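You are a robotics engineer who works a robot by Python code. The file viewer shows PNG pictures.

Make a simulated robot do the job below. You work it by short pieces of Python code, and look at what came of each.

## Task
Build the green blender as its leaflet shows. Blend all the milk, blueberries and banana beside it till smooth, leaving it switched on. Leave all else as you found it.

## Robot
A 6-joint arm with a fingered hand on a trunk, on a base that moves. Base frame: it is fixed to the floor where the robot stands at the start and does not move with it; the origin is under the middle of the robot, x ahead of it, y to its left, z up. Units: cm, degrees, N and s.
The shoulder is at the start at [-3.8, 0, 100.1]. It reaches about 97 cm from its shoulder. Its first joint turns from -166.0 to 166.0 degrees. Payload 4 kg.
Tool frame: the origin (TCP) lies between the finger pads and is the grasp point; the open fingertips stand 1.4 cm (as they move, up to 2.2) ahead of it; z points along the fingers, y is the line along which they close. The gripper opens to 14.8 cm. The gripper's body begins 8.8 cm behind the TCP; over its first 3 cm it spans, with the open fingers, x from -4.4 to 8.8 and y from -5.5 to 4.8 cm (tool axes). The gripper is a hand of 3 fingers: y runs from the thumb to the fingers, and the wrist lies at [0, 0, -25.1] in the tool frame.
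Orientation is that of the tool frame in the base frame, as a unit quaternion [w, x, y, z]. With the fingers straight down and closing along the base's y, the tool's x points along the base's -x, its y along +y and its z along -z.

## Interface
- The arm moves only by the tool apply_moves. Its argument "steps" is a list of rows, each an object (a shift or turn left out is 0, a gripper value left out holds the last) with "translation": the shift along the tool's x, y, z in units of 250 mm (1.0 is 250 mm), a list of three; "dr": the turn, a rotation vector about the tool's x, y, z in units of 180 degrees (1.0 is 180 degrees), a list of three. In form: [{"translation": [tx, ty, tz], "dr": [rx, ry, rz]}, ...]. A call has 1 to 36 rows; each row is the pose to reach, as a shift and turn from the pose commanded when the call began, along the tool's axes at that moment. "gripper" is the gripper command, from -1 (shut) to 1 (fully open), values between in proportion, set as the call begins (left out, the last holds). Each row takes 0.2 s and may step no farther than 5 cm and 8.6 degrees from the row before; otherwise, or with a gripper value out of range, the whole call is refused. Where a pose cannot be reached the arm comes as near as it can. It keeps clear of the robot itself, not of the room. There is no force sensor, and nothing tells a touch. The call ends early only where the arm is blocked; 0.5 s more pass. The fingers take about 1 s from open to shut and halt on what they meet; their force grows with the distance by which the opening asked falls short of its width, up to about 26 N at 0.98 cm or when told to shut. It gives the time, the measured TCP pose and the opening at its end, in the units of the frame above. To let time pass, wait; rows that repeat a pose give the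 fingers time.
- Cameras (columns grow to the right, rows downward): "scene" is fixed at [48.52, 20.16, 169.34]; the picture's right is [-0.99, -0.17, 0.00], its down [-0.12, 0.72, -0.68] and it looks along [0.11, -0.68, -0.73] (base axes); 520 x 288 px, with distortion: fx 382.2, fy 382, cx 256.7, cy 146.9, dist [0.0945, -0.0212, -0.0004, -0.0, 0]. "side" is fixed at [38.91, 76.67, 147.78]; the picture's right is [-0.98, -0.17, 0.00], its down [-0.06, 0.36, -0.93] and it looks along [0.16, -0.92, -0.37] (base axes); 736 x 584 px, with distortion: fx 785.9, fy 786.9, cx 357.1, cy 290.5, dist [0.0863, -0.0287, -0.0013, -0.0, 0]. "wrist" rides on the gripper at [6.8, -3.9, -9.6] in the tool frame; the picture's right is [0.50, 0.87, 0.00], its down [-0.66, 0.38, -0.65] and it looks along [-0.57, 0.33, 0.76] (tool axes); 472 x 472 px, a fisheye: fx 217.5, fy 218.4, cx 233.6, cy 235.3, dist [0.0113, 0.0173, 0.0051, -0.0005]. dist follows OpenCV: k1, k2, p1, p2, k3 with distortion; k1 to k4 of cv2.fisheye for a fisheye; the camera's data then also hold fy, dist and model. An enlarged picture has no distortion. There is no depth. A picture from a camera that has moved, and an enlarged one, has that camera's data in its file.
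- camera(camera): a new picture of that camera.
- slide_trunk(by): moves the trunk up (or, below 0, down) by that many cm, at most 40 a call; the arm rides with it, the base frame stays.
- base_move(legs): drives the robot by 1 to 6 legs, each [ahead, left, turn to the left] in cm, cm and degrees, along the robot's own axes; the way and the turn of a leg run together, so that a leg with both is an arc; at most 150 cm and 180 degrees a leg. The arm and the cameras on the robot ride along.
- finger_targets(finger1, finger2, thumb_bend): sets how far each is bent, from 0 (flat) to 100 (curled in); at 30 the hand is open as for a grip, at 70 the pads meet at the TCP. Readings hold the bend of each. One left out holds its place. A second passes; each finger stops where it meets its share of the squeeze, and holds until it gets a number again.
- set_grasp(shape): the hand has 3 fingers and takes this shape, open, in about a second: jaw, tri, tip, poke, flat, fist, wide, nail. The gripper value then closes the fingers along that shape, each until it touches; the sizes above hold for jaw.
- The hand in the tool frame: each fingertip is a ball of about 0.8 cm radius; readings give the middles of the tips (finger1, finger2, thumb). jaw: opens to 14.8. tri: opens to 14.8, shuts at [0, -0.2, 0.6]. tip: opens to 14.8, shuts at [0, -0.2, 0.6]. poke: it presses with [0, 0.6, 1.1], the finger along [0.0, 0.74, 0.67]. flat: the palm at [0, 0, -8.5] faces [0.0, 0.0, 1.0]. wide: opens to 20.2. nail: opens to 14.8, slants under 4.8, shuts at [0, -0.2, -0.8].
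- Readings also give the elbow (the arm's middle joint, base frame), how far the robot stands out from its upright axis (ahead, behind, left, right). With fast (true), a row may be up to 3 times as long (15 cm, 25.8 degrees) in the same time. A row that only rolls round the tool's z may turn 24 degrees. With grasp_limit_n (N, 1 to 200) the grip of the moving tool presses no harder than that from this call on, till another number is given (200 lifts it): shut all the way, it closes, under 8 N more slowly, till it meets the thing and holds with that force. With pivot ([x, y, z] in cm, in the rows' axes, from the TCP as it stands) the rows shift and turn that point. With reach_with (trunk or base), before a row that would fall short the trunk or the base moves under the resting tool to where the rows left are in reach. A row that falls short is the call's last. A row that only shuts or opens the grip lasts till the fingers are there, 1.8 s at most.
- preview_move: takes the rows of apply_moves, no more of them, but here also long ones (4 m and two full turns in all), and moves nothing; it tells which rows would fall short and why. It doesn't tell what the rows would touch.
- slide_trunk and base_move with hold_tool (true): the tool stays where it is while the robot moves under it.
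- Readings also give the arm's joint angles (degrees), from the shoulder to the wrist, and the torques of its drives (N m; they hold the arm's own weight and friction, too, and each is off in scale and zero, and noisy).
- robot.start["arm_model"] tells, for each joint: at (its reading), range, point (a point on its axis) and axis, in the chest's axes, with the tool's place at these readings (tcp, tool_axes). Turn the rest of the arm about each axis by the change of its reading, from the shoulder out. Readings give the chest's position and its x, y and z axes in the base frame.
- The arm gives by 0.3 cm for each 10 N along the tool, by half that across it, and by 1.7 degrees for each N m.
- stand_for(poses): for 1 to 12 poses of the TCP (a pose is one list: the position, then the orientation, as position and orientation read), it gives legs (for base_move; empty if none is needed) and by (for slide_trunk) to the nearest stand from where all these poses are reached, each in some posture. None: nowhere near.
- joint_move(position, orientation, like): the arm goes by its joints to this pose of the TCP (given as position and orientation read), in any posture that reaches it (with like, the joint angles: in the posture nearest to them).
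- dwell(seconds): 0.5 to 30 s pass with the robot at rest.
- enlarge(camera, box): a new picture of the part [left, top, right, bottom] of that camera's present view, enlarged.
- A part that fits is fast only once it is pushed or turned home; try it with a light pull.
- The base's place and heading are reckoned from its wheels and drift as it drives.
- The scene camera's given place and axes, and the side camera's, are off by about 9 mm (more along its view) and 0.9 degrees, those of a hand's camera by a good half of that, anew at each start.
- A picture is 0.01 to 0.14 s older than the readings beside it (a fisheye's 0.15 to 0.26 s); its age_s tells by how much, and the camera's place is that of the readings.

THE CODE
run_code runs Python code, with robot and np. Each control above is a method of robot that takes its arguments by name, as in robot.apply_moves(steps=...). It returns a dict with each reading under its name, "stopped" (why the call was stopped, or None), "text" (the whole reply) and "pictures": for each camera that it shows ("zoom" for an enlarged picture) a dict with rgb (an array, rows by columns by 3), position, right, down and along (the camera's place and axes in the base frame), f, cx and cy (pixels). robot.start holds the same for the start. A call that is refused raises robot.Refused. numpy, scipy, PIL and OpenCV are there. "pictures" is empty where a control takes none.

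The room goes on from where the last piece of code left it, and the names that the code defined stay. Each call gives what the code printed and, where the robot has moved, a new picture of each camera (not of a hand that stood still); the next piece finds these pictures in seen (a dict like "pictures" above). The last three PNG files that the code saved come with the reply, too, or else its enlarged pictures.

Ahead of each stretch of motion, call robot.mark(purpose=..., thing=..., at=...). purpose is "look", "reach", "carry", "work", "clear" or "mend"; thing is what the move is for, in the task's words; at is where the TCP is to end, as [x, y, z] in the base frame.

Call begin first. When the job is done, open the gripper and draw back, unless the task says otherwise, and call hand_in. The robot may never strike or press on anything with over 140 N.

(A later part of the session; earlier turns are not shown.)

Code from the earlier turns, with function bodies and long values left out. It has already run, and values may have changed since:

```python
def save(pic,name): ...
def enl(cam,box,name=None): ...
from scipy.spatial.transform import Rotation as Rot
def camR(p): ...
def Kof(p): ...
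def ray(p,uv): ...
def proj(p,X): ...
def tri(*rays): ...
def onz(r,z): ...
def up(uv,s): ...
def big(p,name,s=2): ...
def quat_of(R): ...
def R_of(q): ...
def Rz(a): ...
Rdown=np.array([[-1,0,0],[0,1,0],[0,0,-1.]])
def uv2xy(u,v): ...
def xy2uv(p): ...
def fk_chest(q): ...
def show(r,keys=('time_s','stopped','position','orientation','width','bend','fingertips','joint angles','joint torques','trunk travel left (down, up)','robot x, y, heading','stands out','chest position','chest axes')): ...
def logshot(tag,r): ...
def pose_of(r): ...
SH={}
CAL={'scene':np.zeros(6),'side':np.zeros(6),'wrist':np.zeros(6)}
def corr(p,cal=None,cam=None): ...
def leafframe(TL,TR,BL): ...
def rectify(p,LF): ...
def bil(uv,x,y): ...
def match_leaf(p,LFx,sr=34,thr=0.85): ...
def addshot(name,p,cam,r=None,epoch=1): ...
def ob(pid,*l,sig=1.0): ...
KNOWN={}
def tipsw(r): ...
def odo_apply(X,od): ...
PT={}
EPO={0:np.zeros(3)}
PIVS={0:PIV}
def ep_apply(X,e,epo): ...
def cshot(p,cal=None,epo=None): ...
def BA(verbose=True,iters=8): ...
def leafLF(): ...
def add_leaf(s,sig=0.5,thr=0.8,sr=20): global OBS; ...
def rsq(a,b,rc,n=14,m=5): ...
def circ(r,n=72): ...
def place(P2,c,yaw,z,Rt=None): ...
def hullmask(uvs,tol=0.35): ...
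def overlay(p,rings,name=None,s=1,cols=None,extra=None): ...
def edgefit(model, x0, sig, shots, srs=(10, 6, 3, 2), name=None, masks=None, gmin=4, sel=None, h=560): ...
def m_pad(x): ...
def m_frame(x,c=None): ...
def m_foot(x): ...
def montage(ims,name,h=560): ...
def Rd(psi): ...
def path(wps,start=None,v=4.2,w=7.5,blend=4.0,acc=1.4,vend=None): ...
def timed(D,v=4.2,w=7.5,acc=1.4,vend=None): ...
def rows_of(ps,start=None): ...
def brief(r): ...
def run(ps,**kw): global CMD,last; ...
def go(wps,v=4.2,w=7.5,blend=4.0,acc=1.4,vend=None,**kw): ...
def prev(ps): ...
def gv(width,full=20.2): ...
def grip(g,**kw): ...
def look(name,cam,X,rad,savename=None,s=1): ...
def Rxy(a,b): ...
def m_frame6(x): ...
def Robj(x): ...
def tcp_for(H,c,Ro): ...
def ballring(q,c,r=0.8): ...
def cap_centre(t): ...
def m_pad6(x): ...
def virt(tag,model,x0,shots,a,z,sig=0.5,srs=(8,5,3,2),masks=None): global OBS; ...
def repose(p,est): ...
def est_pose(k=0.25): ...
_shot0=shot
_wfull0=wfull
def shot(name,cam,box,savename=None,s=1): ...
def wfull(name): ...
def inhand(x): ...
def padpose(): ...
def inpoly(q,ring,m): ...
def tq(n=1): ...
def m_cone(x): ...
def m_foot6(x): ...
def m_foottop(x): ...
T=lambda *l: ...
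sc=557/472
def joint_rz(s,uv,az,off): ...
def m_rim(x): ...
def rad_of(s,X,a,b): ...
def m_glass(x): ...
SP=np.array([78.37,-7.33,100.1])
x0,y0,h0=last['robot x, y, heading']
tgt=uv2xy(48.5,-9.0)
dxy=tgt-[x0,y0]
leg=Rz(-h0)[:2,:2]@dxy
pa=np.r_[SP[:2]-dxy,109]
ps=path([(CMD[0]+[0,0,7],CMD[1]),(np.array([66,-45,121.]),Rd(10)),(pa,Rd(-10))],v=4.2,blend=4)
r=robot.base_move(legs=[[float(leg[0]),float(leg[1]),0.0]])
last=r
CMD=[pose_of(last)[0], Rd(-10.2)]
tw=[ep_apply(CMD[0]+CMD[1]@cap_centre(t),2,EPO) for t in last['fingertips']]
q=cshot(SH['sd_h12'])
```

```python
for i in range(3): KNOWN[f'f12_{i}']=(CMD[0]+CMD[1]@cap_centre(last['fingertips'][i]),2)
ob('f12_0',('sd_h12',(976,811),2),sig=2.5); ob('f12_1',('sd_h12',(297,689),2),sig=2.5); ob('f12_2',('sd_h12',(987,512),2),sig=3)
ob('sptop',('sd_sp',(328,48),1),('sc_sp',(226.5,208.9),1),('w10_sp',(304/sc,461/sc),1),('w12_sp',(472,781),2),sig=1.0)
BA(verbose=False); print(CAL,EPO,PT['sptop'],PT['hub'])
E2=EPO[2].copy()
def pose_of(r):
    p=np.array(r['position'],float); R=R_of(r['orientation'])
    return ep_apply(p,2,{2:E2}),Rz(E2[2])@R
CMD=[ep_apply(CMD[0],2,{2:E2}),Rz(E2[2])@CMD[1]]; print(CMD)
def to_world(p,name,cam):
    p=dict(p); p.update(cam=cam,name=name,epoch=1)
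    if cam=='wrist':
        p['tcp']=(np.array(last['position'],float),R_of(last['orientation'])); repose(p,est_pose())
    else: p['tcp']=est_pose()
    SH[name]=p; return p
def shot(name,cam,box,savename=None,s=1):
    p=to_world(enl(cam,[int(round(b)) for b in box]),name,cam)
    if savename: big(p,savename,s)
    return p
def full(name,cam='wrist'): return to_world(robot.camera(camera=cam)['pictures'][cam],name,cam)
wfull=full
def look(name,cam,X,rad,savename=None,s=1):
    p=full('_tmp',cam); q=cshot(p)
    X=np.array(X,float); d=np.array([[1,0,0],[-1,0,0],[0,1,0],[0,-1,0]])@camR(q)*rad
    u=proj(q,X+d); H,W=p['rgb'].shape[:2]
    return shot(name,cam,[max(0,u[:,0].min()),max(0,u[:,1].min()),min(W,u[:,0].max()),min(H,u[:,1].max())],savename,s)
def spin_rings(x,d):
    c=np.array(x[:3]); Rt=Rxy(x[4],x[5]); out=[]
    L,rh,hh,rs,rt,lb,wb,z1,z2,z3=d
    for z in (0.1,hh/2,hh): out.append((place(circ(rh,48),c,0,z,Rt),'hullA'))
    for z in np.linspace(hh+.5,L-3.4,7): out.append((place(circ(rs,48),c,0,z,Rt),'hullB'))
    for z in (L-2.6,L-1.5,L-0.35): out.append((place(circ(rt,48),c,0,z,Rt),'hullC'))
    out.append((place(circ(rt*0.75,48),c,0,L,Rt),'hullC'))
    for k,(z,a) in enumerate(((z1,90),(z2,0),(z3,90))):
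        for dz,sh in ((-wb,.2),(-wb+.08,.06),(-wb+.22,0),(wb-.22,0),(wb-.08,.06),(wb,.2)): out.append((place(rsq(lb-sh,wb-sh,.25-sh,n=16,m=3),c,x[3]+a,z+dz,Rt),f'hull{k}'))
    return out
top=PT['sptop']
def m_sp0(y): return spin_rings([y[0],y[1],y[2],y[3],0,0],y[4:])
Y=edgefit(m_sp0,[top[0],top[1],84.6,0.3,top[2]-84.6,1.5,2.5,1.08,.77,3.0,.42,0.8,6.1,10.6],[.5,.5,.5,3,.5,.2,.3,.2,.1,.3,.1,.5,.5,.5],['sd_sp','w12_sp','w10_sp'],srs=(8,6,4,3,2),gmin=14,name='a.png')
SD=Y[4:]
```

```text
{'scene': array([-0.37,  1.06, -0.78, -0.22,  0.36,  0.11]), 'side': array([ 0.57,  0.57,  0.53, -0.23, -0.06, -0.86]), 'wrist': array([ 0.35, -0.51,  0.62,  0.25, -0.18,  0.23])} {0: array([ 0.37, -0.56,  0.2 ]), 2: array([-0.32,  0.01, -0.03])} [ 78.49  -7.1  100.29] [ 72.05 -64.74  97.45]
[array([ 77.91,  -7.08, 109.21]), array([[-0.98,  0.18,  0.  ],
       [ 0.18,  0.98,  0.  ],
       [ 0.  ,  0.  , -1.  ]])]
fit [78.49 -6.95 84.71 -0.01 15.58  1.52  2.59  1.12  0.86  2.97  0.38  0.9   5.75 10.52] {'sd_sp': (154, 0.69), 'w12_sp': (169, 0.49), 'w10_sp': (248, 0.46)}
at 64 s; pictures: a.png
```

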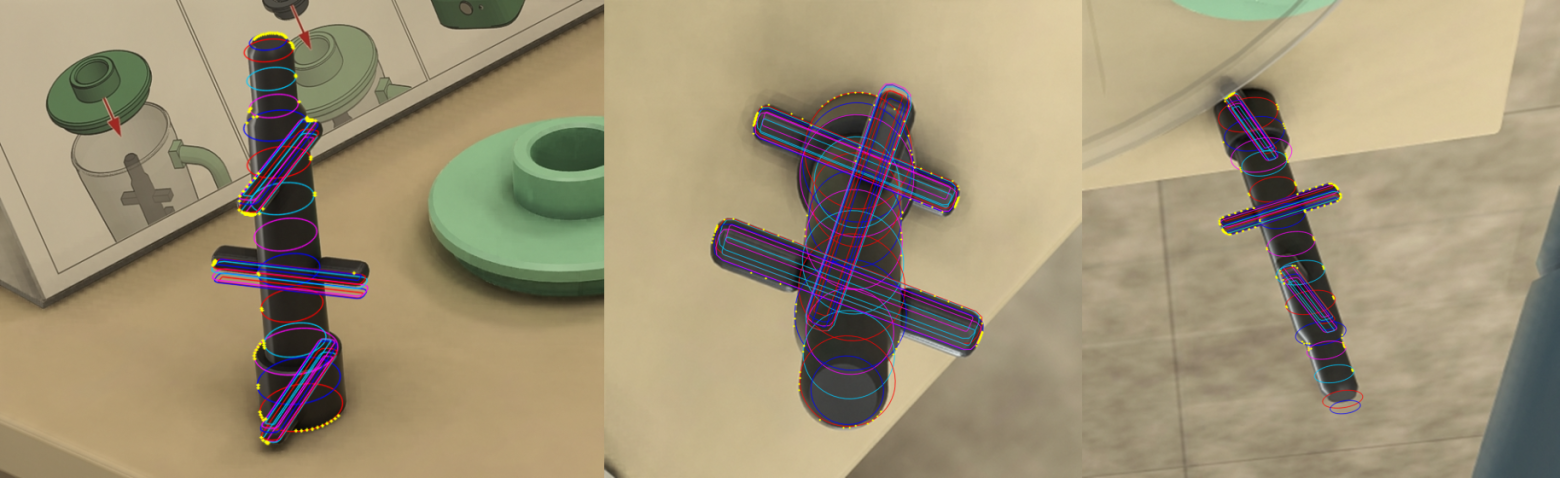

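```python
Y=edgefit(m_sp0,[78.45,-7.1,84.7,0,15.5,1.5,2.5,1.1,.8,2.97,.42,0.9,6.15,10.5],[.3,.02,.3,3,.5,.2,.3,.2,.1,.3,.1,.5,.5,.5],['sd_sp'],srs=(8,6,4,3,2),gmin=14,name='a.png',h=800)
SD=Y[4:].copy()
m_sp=lambda x: spin_rings(x,SD)
xs=edgefit(m_sp,[78.49,-6.95,Y[2],0,0,0],[.5,.5,.3,3,.3,.3],['w12_sp'],srs=(8,6,4,3,2),gmin=14,name='b.png',h=800)
print(onz(ray(cshot(SH['w12_sp']),up((472,781),2)),Y[2]+SD[0]))
```

```text
fit [78.49 -7.1  84.69 -0.73 15.55  1.59  2.52  1.12  0.8   2.92  0.4   1.19  6.23 10.44] {'sd_sp': (267, 0.27)}
fit [78.46 -6.97 85.26  0.69  0.32 -0.35] {'w12_sp': (209, 0.42)}
[ 78.62  -6.98 100.24]
at 64 s; pictures: a.png, b.png
```

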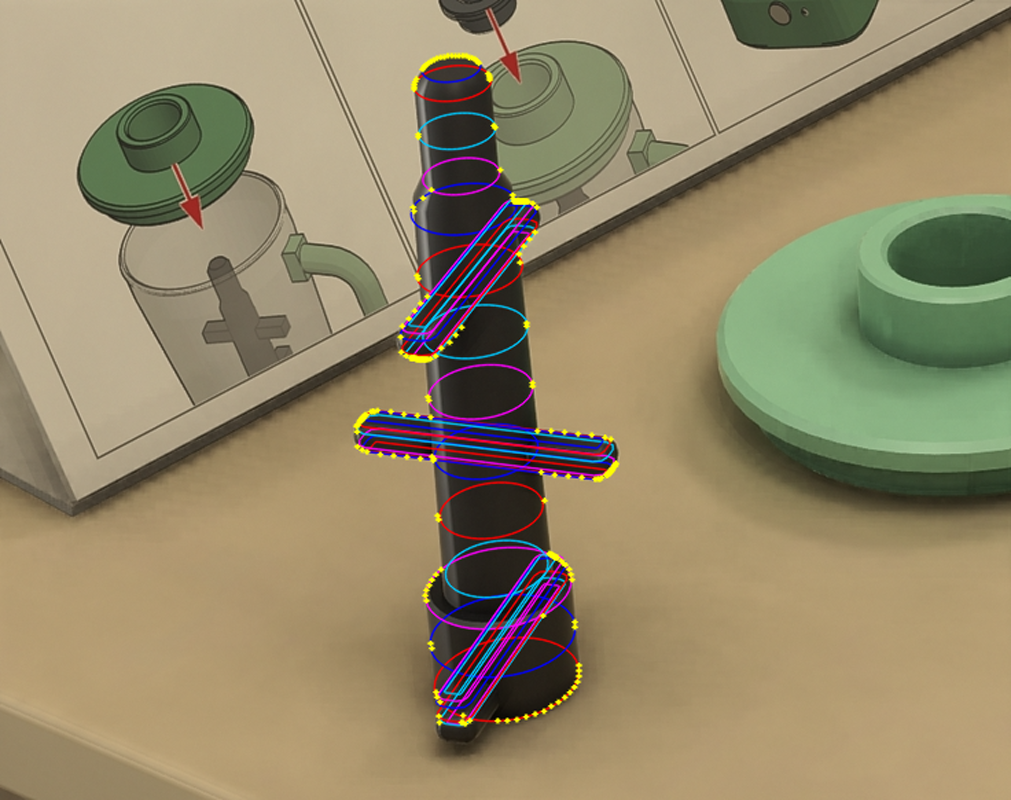

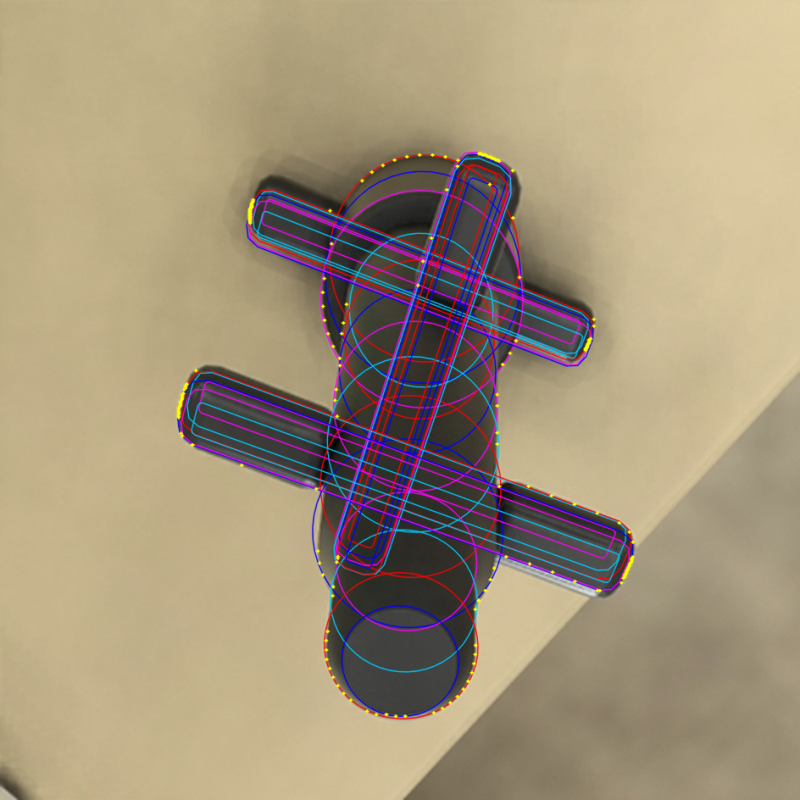

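```python
SD[5]=3.03; SD[6]=0.43; SD[7]=0.7; SD[8]=6.15; SD[1]=1.55
gv=lambda w,full=14.8: float(np.clip(2*w/full-1,-1,1))
GS=np.array([78.55,-7.02,99.55]); psi=-10
robot.mark(purpose='reach',thing='spindle of the green blender',at=GS.tolist())
go([(GS+[0,0,3],Rd(psi)),(GS,Rd(psi))],v=2.5,acc=0.9,blend=2,gripper=gv(4.5)); print(last['fingertips'])
r=grip(-1,grasp_limit_n=12); print(r['fingertips'])
robot.mark(purpose='carry',thing='spindle of the green blender',at=[72.1,-64.65,114.5])
go([(GS+[0,0,3],Rd(psi))],v=1.5,acc=.7); print(last['fingertips'])
look('sd_g','side',GS+[0,0,-1],12,'a.png'); look('w13','wrist',GS+[0,0,-3],6,'b.png',2)
```

```text
t 67.0 stop None pos [78.46 -6.91 99.57] err [-0.09  0.11  0.02] aerr [-0.34  0.03 -0.36] w 4.38 bend [58.0, 58.0, 58.0] 
  q [-45.7, 16.9, 0.0, 119.2, -6.8, 40.2, -49.3] tq [-0.84, -14.06, -0.02, -5.91, 0.01, 0.04, -0.06] chest [37.7, -22.86, 115.45]
[[2.58, 1.51, 0.59], [-2.45, 1.5, 0.6], [0.01, -3.16, 0.56]]
t 68.8 stop None pos [78.47 -6.9  99.53] err [-0.08  0.12 -0.02] aerr [-0.34  0.03 -0.36] w 1.39 bend [66.0, 67.0, 66.0] 
  q [-45.7, 17.0, 0.0, 119.1, -6.8, 40.2, -49.3] tq [-0.93, -13.98, -0.02, -6.2, 0.05, 0.12, -0.07] chest [37.71, -22.86, 115.45]
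[[1.2, 0.8, 0.6], [-1.1, 0.68, 0.63], [-0.03, -1.56, 0.63]]
t 70.1 stop None pos [ 78.54  -6.9  102.53] err [-0.01  0.12 -0.02] aerr [-0.23  0.02 -0.36] w 1.4 bend [66.0, 67.0, 66.0] 
  q [-46.0, 13.8, 0.0, 117.6, -6.2, 44.8, -49.8] tq [-0.72, -13.29, -0.14, -6.86, 0.02, 0.12, -0.07] chest [37.71, -22.86, 115.45]
[[1.36, 0.72, 0.64], [-1.1, 0.68, 0.63], [0.0, -1.5, 0.6]]
at 70 s; pictures: scene, wrist, side, a.png, b.png
```

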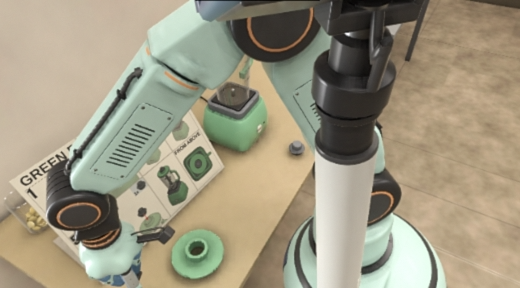

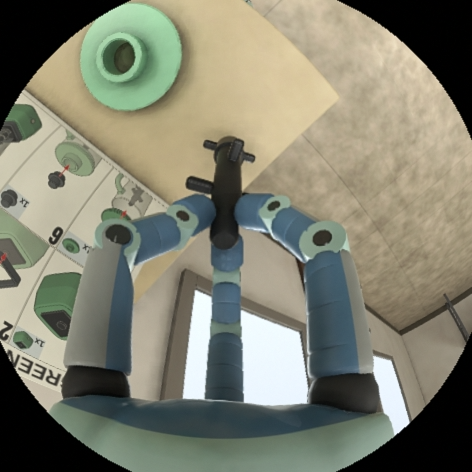

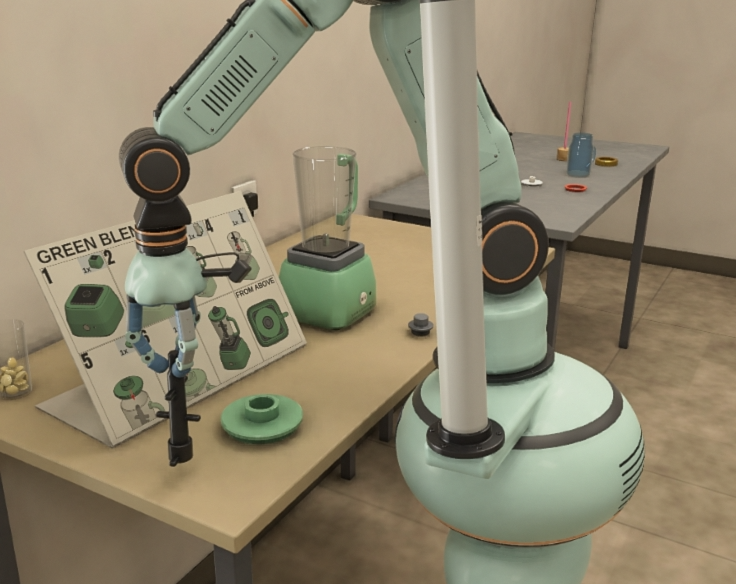

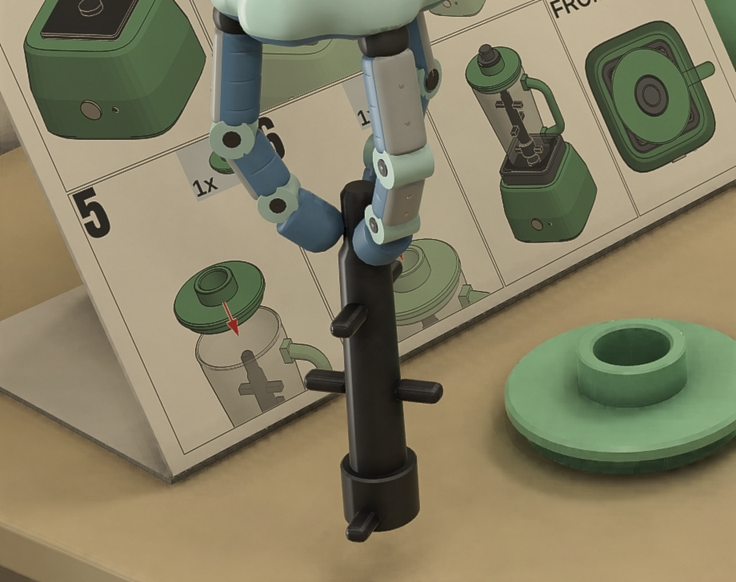

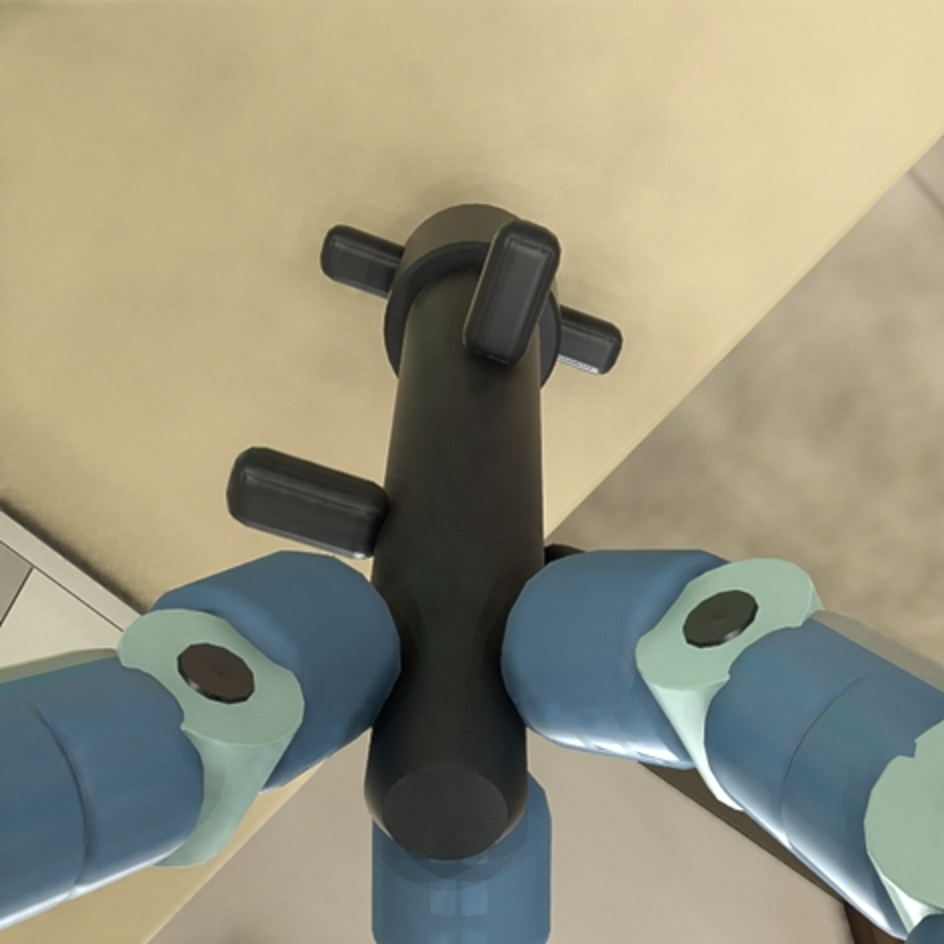

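```python
xs=edgefit(m_sp,[78.5,-7.0,87.7,0,0,0],[.5,.5,.5,4,2,2],['sd_g','w13'],srs=(10,8,6,4,3,2),gmin=14,name='a.png')
HS=inhand(xs); print(HS)
PEG=np.array([72.1,-64.66,101.3]); Ro=Rz(-19.8)
p1,R1=tcp_for(HS,[PEG[0],PEG[1],102.2],Ro); print(p1,Rot.from_matrix(R1@Rdown.T).as_euler('zyx',degrees=True))
hi=p1+[0,0,17.3]
ps=path([(CMD[0]+[-0.5,-1,10],CMD[1]),(np.r_[uv2xy(82,-14),hi[2]],Rd(-20)),(hi,R1),(p1,R1)],v=3.8,blend=3.5,acc=1.0,vend=(2.2,14)); prev(ps); print(len(ps))
run(ps); print(last['fingertips'])
look('sd_g','side',PEG+[0,0,6],10); look('sc_g','scene',PEG+[0,0,4],8); look('w14','wrist',PEG+[0,0,6],5.5); look('sd_p','side',PEG+[0,0,1],5.5)
montage([SH['sd_p']['rgb'],SH['sc_g']['rgb']],'b.png'); big(SH['w14'],'c.png',2)
```

```text
fit [78.83 -7.03 87.79  1.42  0.66 -0.94] {'sd_g': (244, 0.66), 'w13': (171, 0.64)}
(array([-0.29,  0.03, 14.76]), array([[-0.98,  0.2 ,  0.01],
       [ 0.2 ,  0.98, -0.02],
       [-0.02, -0.01, -1.  ]]))
[ 72.13 -64.45 116.96] [-31.3    1.14  -0.33]
every row is in reach
fingertips at the last pose, as now bent (base frame): [[71.5, -63.0, 116.6], [73.5, -64.2, 116.6], [71.4, -65.5, 116.7]]
30
t 76.4 stop None pos [ 71.86 -64.16 117.23] err [-0.27  0.29  0.27] aerr [-0.3  -0.01 -0.05] w 1.45 bend [67.0, 67.0, 65.0] 
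  q [32.4, 16.3, 0.0, 85.6, 1.8, 73.4, -111.8] tq [0.96, -16.83, -0.14, -7.93, -0.05, 0.0, -0.06] chest [37.72, -22.86, 115.45]
[[1.15, 0.62, 0.52], [-1.12, 0.61, 0.61], [0.01, -1.57, 0.59]]
at 76 s; pictures: scene, wrist, side, a.png, b.png, c.png
```

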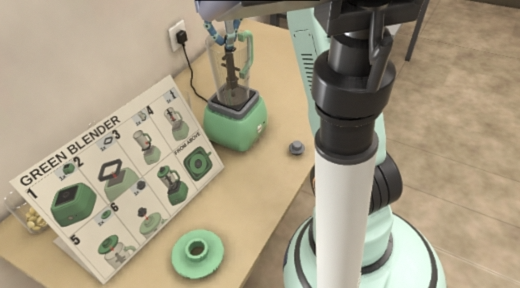

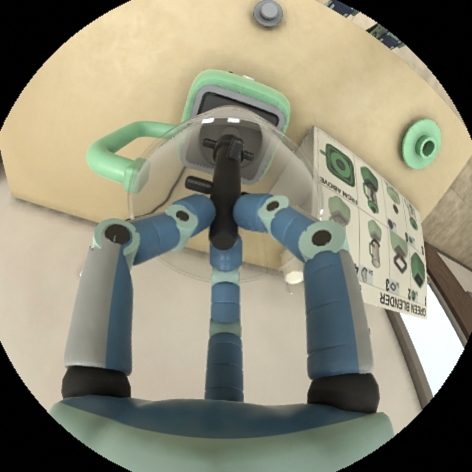

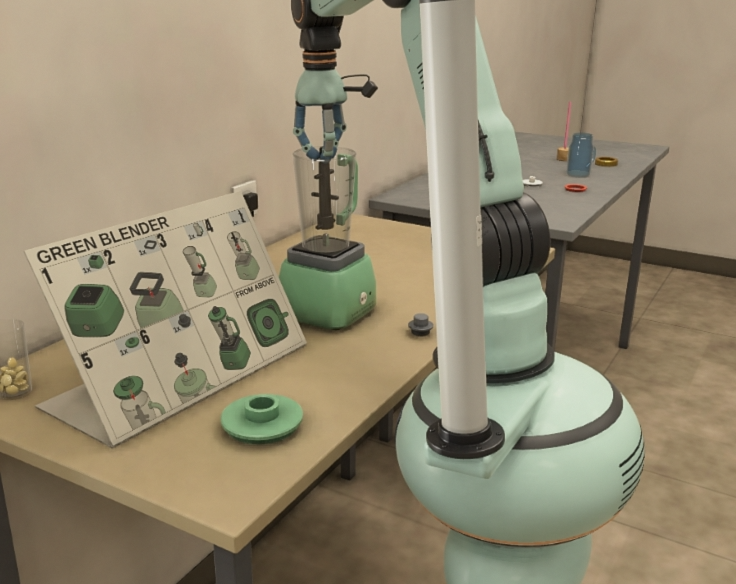

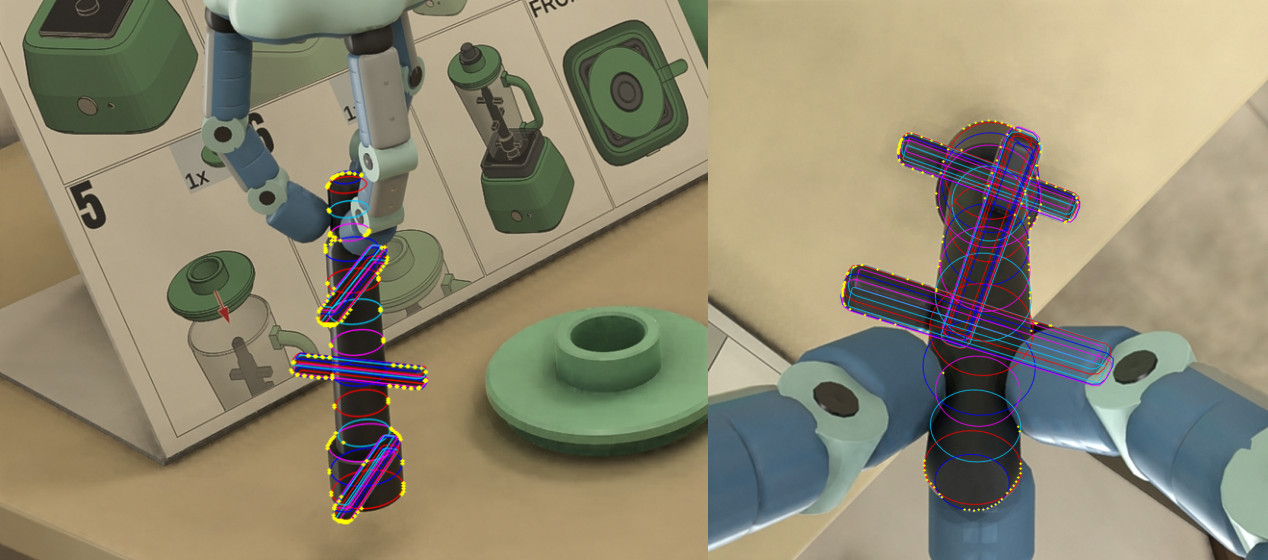

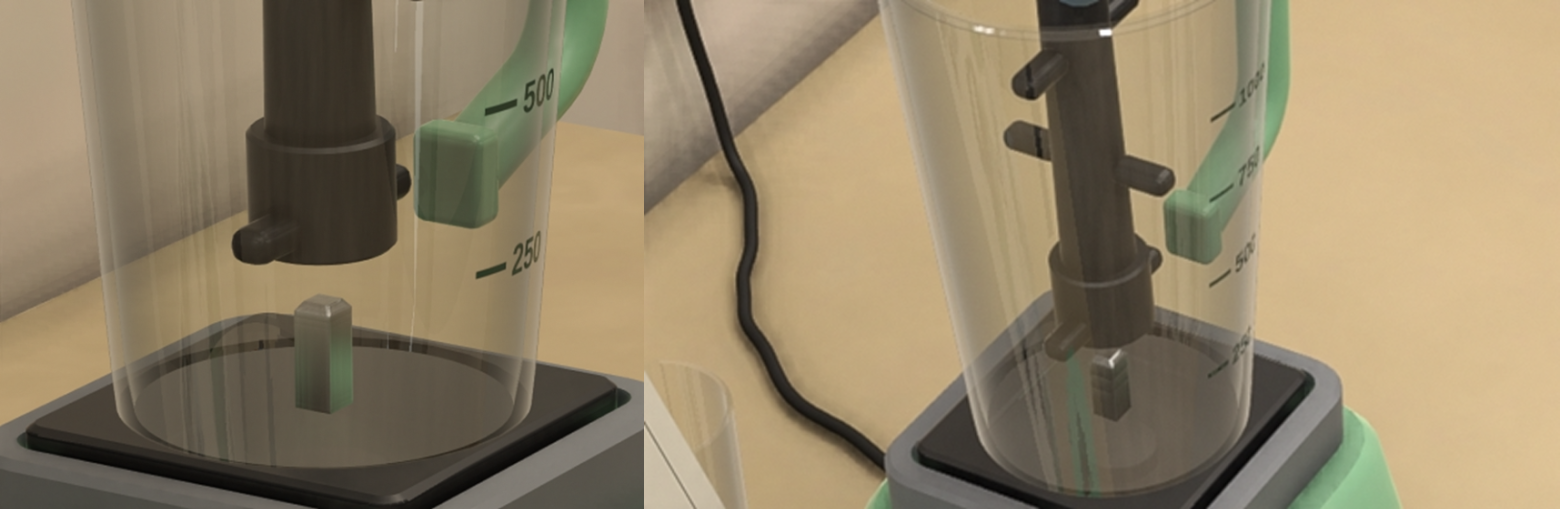

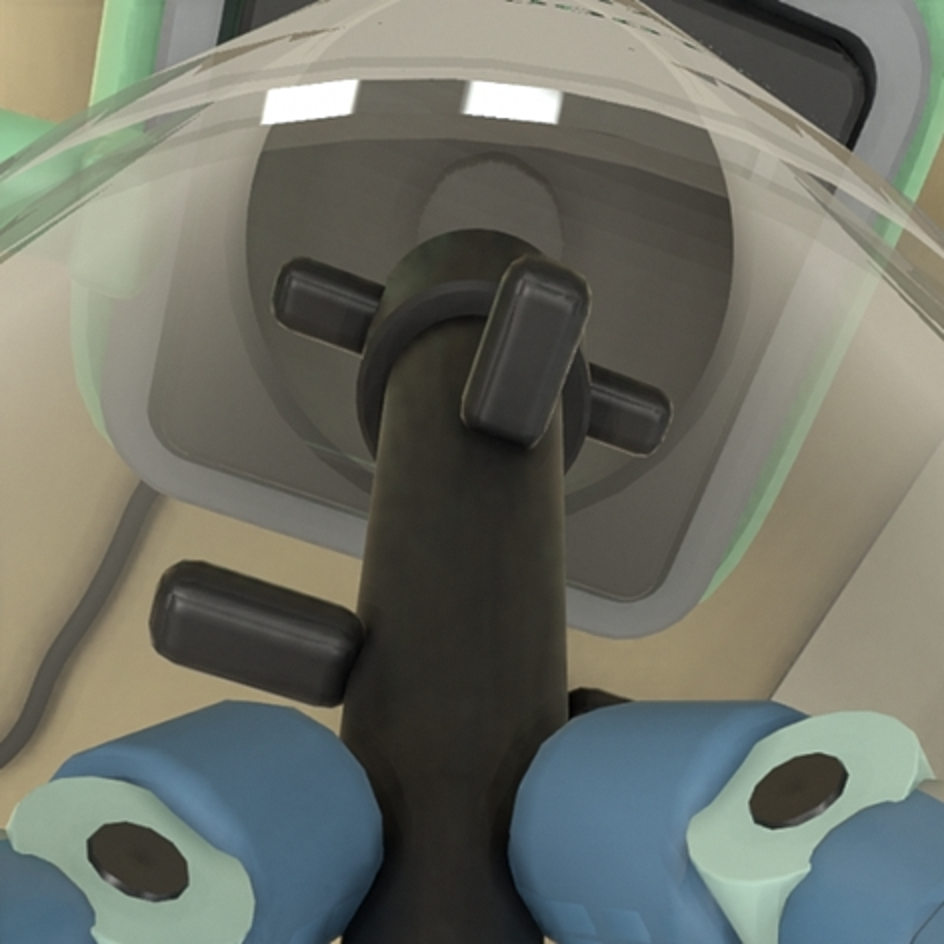

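```python
xsf=edgefit(m_sp,[PEG[0],PEG[1],102.3,-19.8,0,0],[.7,.7,.7,4,2,2],['sd_g','sd_p','sc_g'],srs=(10,8,6,4,3,2),gmin=8,name='a.png')
s1=644/736; s2=(1560-644)/520
pegf=T(('sd_p',(323/s1,301/s1)),('sc_g',((1108-644)/s2,354/s2))); print('peg fixed',pegf)
xsw=edgefit(m_sp,xsf,[.7,.7,.1,4,2,2],['w14'],srs=(8,6,4,3,2),gmin=6)
def m_hole(x): return [(place(circ(x[2]),np.array([x[0],x[1],0]),0,98.98),'all')]
xh=edgefit(m_hole,[PEG[0],PEG[1],4.05],[1,1,.3],['w14'],srs=(8,6,4,2),gmin=3,name='b.png',h=800)
xhf=edgefit(m_hole,[PEG[0],PEG[1],4.05],[1,1,.3],['sd_p','sc_g'],srs=(5,4,2),gmin=3)
print('fixed',xsf[:3]-pegf[0],'wrist',xsw[:2]-xh[:2])
look('sd_t','side',CMD[0]+[0,0,2],8,'c.png')
```

```text
fit [ 72.09 -64.71 102.51 -18.76   0.75   1.36] {'sd_g': (181, 0.61), 'sd_p': (39, 1.25), 'sc_g': (211, 0.77)}
peg fixed (array([ 72.11, -64.62, 101.25]), np.float64(0.016316454943407114))
fit [ 71.96 -64.76 101.9  -20.43   0.39   3.36] {'w14': (136, 0.3)}
fit [ 72.13 -64.63   4.07] {'w14': (23, 0.78)}
fit [ 72.08 -64.38   4.1 ] {'sd_p': (64, 0.21), 'sc_g': (24, 1.41)}
fixed [-0.02 -0.09  1.26] wrist [-0.17 -0.13]
at 76 s; pictures: a.png, b.png, c.png
```

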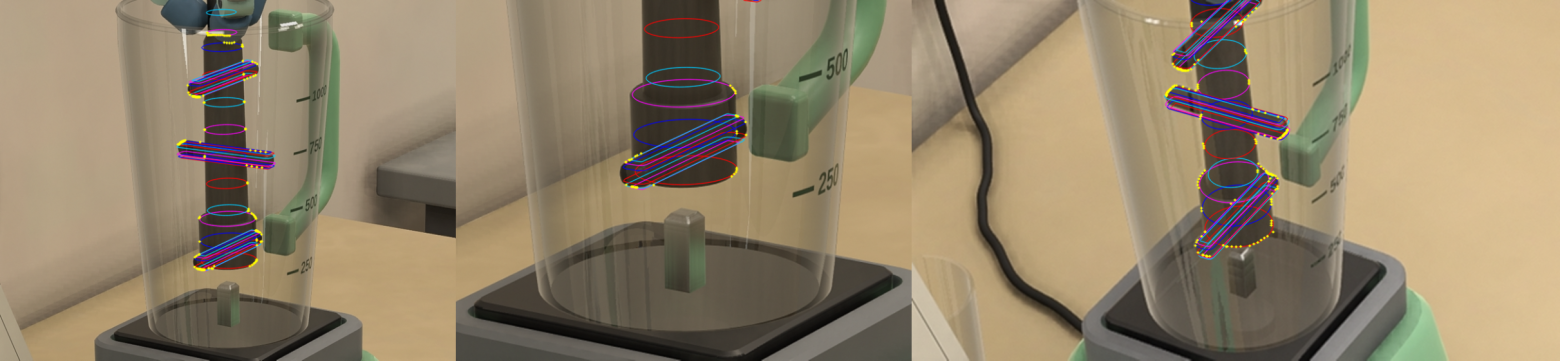

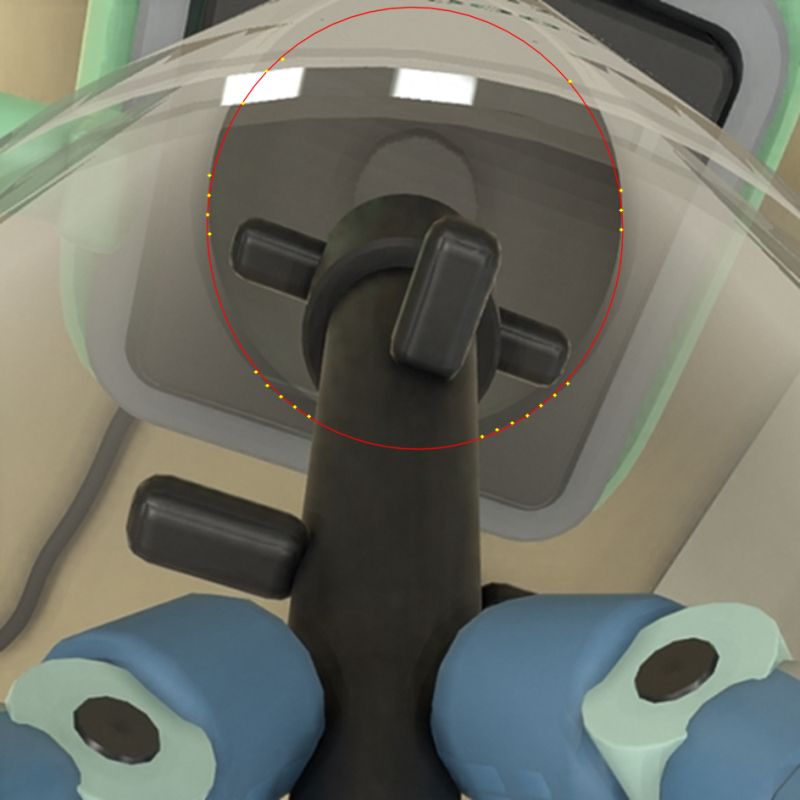

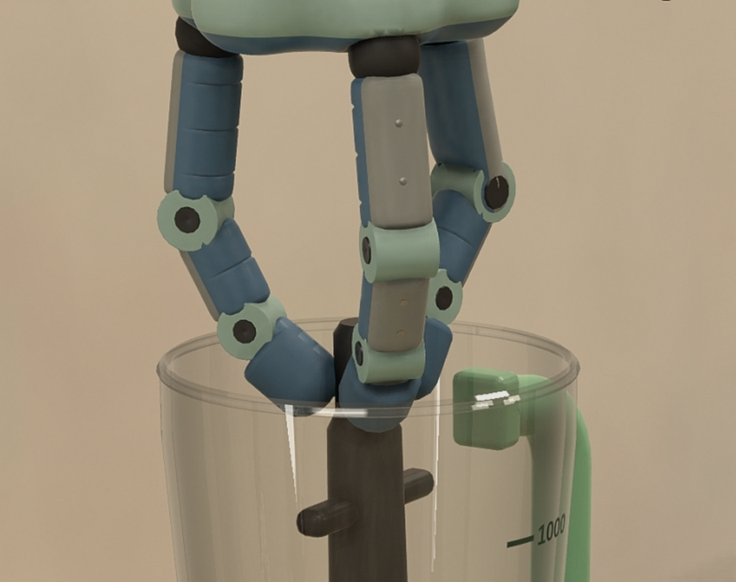

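```python
def about(p,R,M,c): return c+M@(p-c),M@R
bot=np.array([72.09,-64.71,102.5])
P0,Rn=about(CMD[0],CMD[1],Rxy(-0.3,-0.8)@Rz(-0.3),bot); P0=P0+[0.03,0.11,0]
robot.mark(purpose='work',thing='spindle of the green blender',at=(P0-[0,0,3.5]).tolist())
go([(P0-[0,0,0.5],Rn),(P0-[0,0,2.6],Rn)],v=0.5,acc=0.5,blend=0.4); print(last['fingertips'])
look('sd_p','side',PEG+[0,0,1],5.5,'a.png'); look('sd_t','side',CMD[0]+[0,0,2],8,'b.png'); look('sd_g','side',PEG+[0,0,6],10); look('sc_g','scene',PEG+[0,0,4],8)
xsf=edgefit(m_sp,[PEG[0],PEG[1],99.9,-19.8,0,0],[.7,.7,.7,4,2,2],['sd_g','sd_p','sc_g'],srs=(10,8,6,4,3,2),gmin=8)
```

```text
t 78.2 stop None pos [ 71.81 -63.96 114.59] err [-0.15  0.3   0.23] aerr [-0.37 -0.06  0.14] w 1.44 bend [67.0, 68.0, 65.0] 
  q [32.4, 16.2, 0.0, 90.1, 2.4, 68.2, -112.1] tq [0.78, -16.03, 0.0, -7.81, 0.01, -0.01, -0.05] chest [37.71, -22.87, 115.45]
[[1.25, 0.58, 0.56], [-1.12, 0.61, 0.61], [0.01, -1.57, 0.59]]
fit [ 72.14 -64.65  99.93 -20.75   1.14   1.21] {'sd_g': (203, 0.46), 'sd_p': (114, 0.43), 'sc_g': (224, 0.75)}
at 78 s; pictures: scene, wrist, side, a.png, b.png
```

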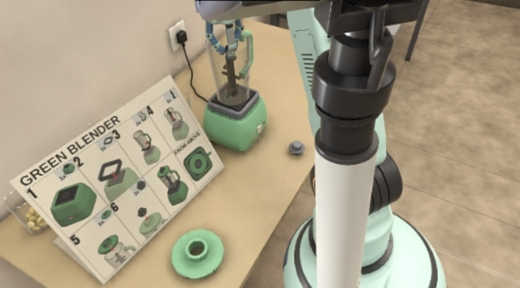

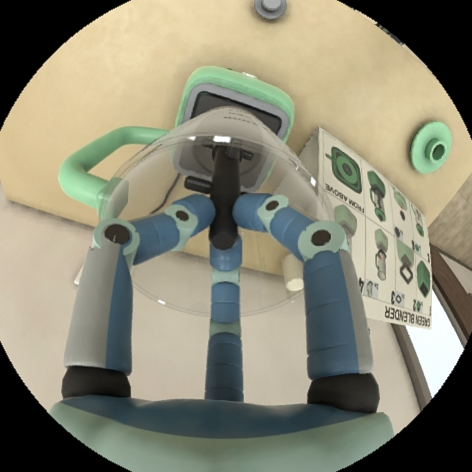

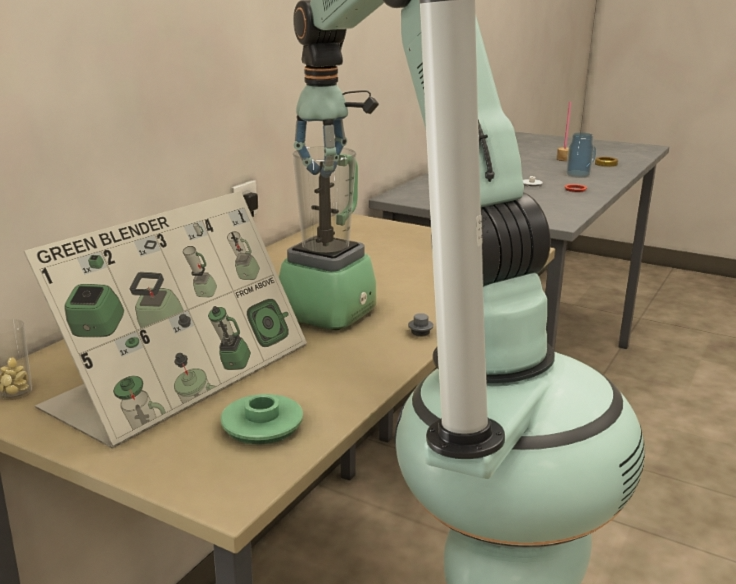

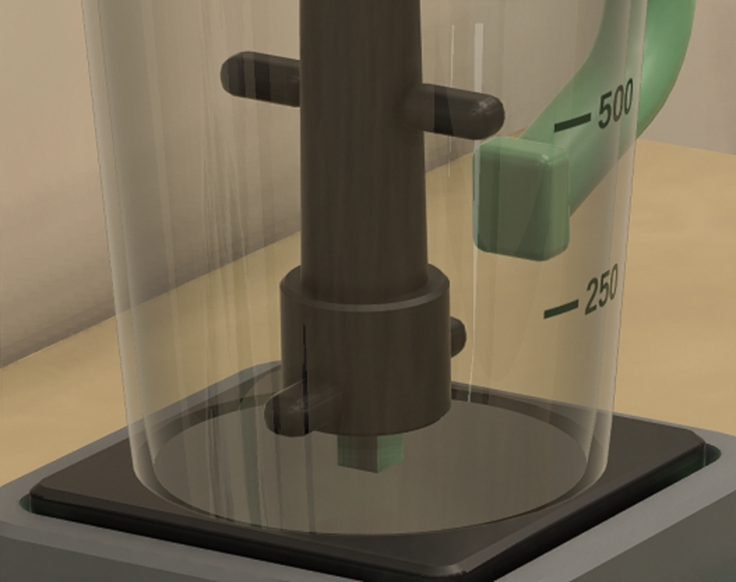

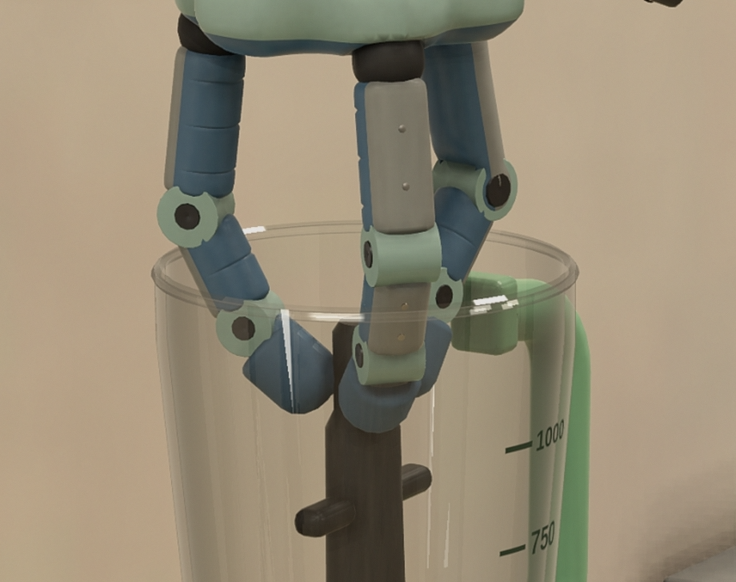

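```python
seatS=P0-[0,0,3.52]
go([(seatS-[0,0,0.4],Rn)],v=0.4,acc=0.5); print(last['fingertips'])
look('sd_p','side',PEG+[0,0,1],5.5,'a.png'); look('sd_t','side',CMD[0]+[0,0,2],8,'b.png'); look('sd_g','side',PEG+[0,0,6],10); look('sc_g','scene',PEG+[0,0,4],8)
xs1=edgefit(m_sp,[PEG[0],PEG[1],99.0,-20.3,0.5,0.7],[.7,.7,.7,4,2,2],['sd_g','sd_p','sc_g'],srs=(10,8,6,4,3,2),gmin=8)
go([(seatS+[0,0,0.25],Rn)],v=0.4,acc=0.5); print(last['fingertips'])
look('sd_p','side',PEG+[0,0,1],5.5,'c.png'); look('sd_g','side',PEG+[0,0,6],10); look('sc_g','scene',PEG+[0,0,4],8)
xs2=edgefit(m_sp,xs1,[.7,.7,.7,4,2,2],['sd_g','sd_p','sc_g'],srs=(14,10,8,6,4,3,2),gmin=8); print(xs2-xs1)
```

```text
t 79.5 stop None pos [ 71.7  -64.05 113.55] err [-0.26  0.21  0.51] aerr [-0.12 -0.01  0.  ] w 1.46 bend [67.0, 68.0, 65.0] 
  q [32.6, 16.9, 0.0, 90.8, 2.7, 67.0, -112.3] tq [0.59, -12.13, -0.01, -4.75, 0.16, 0.63, -0.08] chest [37.7, -22.87, 115.46]
[[1.2, 0.61, 0.59], [-1.12, 0.61, 0.61], [0.01, -1.57, 0.59]]
fit [ 72.11 -64.64  98.92 -22.3    1.81   1.24] {'sd_g': (175, 0.55), 'sd_p': (108, 0.4), 'sc_g': (232, 0.81)}
t 80.5 stop None pos [ 71.87 -63.99 113.96] err [-0.09  0.27  0.27] aerr [-0.37 -0.06  0.26] w 1.46 bend [67.0, 68.0, 65.0] 
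  q [32.4, 16.6, 0.0, 90.7, 2.5, 67.2, -112.2] tq [0.35, -16.59, -0.04, -7.69, -0.05, -0.06, -0.01] chest [37.71, -22.86, 115.45]
[[1.2, 0.61, 0.59], [-1.12, 0.61, 0.61], [0.01, -1.57, 0.59]]
fit [ 72.1  -64.59  99.17 -20.83   1.31   1.11] {'sd_g': (170, 0.48), 'sd_p': (102, 0.37), 'sc_g': (219, 0.88)}
[-0.01  0.05  0.25  1.46 -0.5  -0.13]
at 80 s; pictures: scene, wrist, side, a.png, b.png, c.png
```

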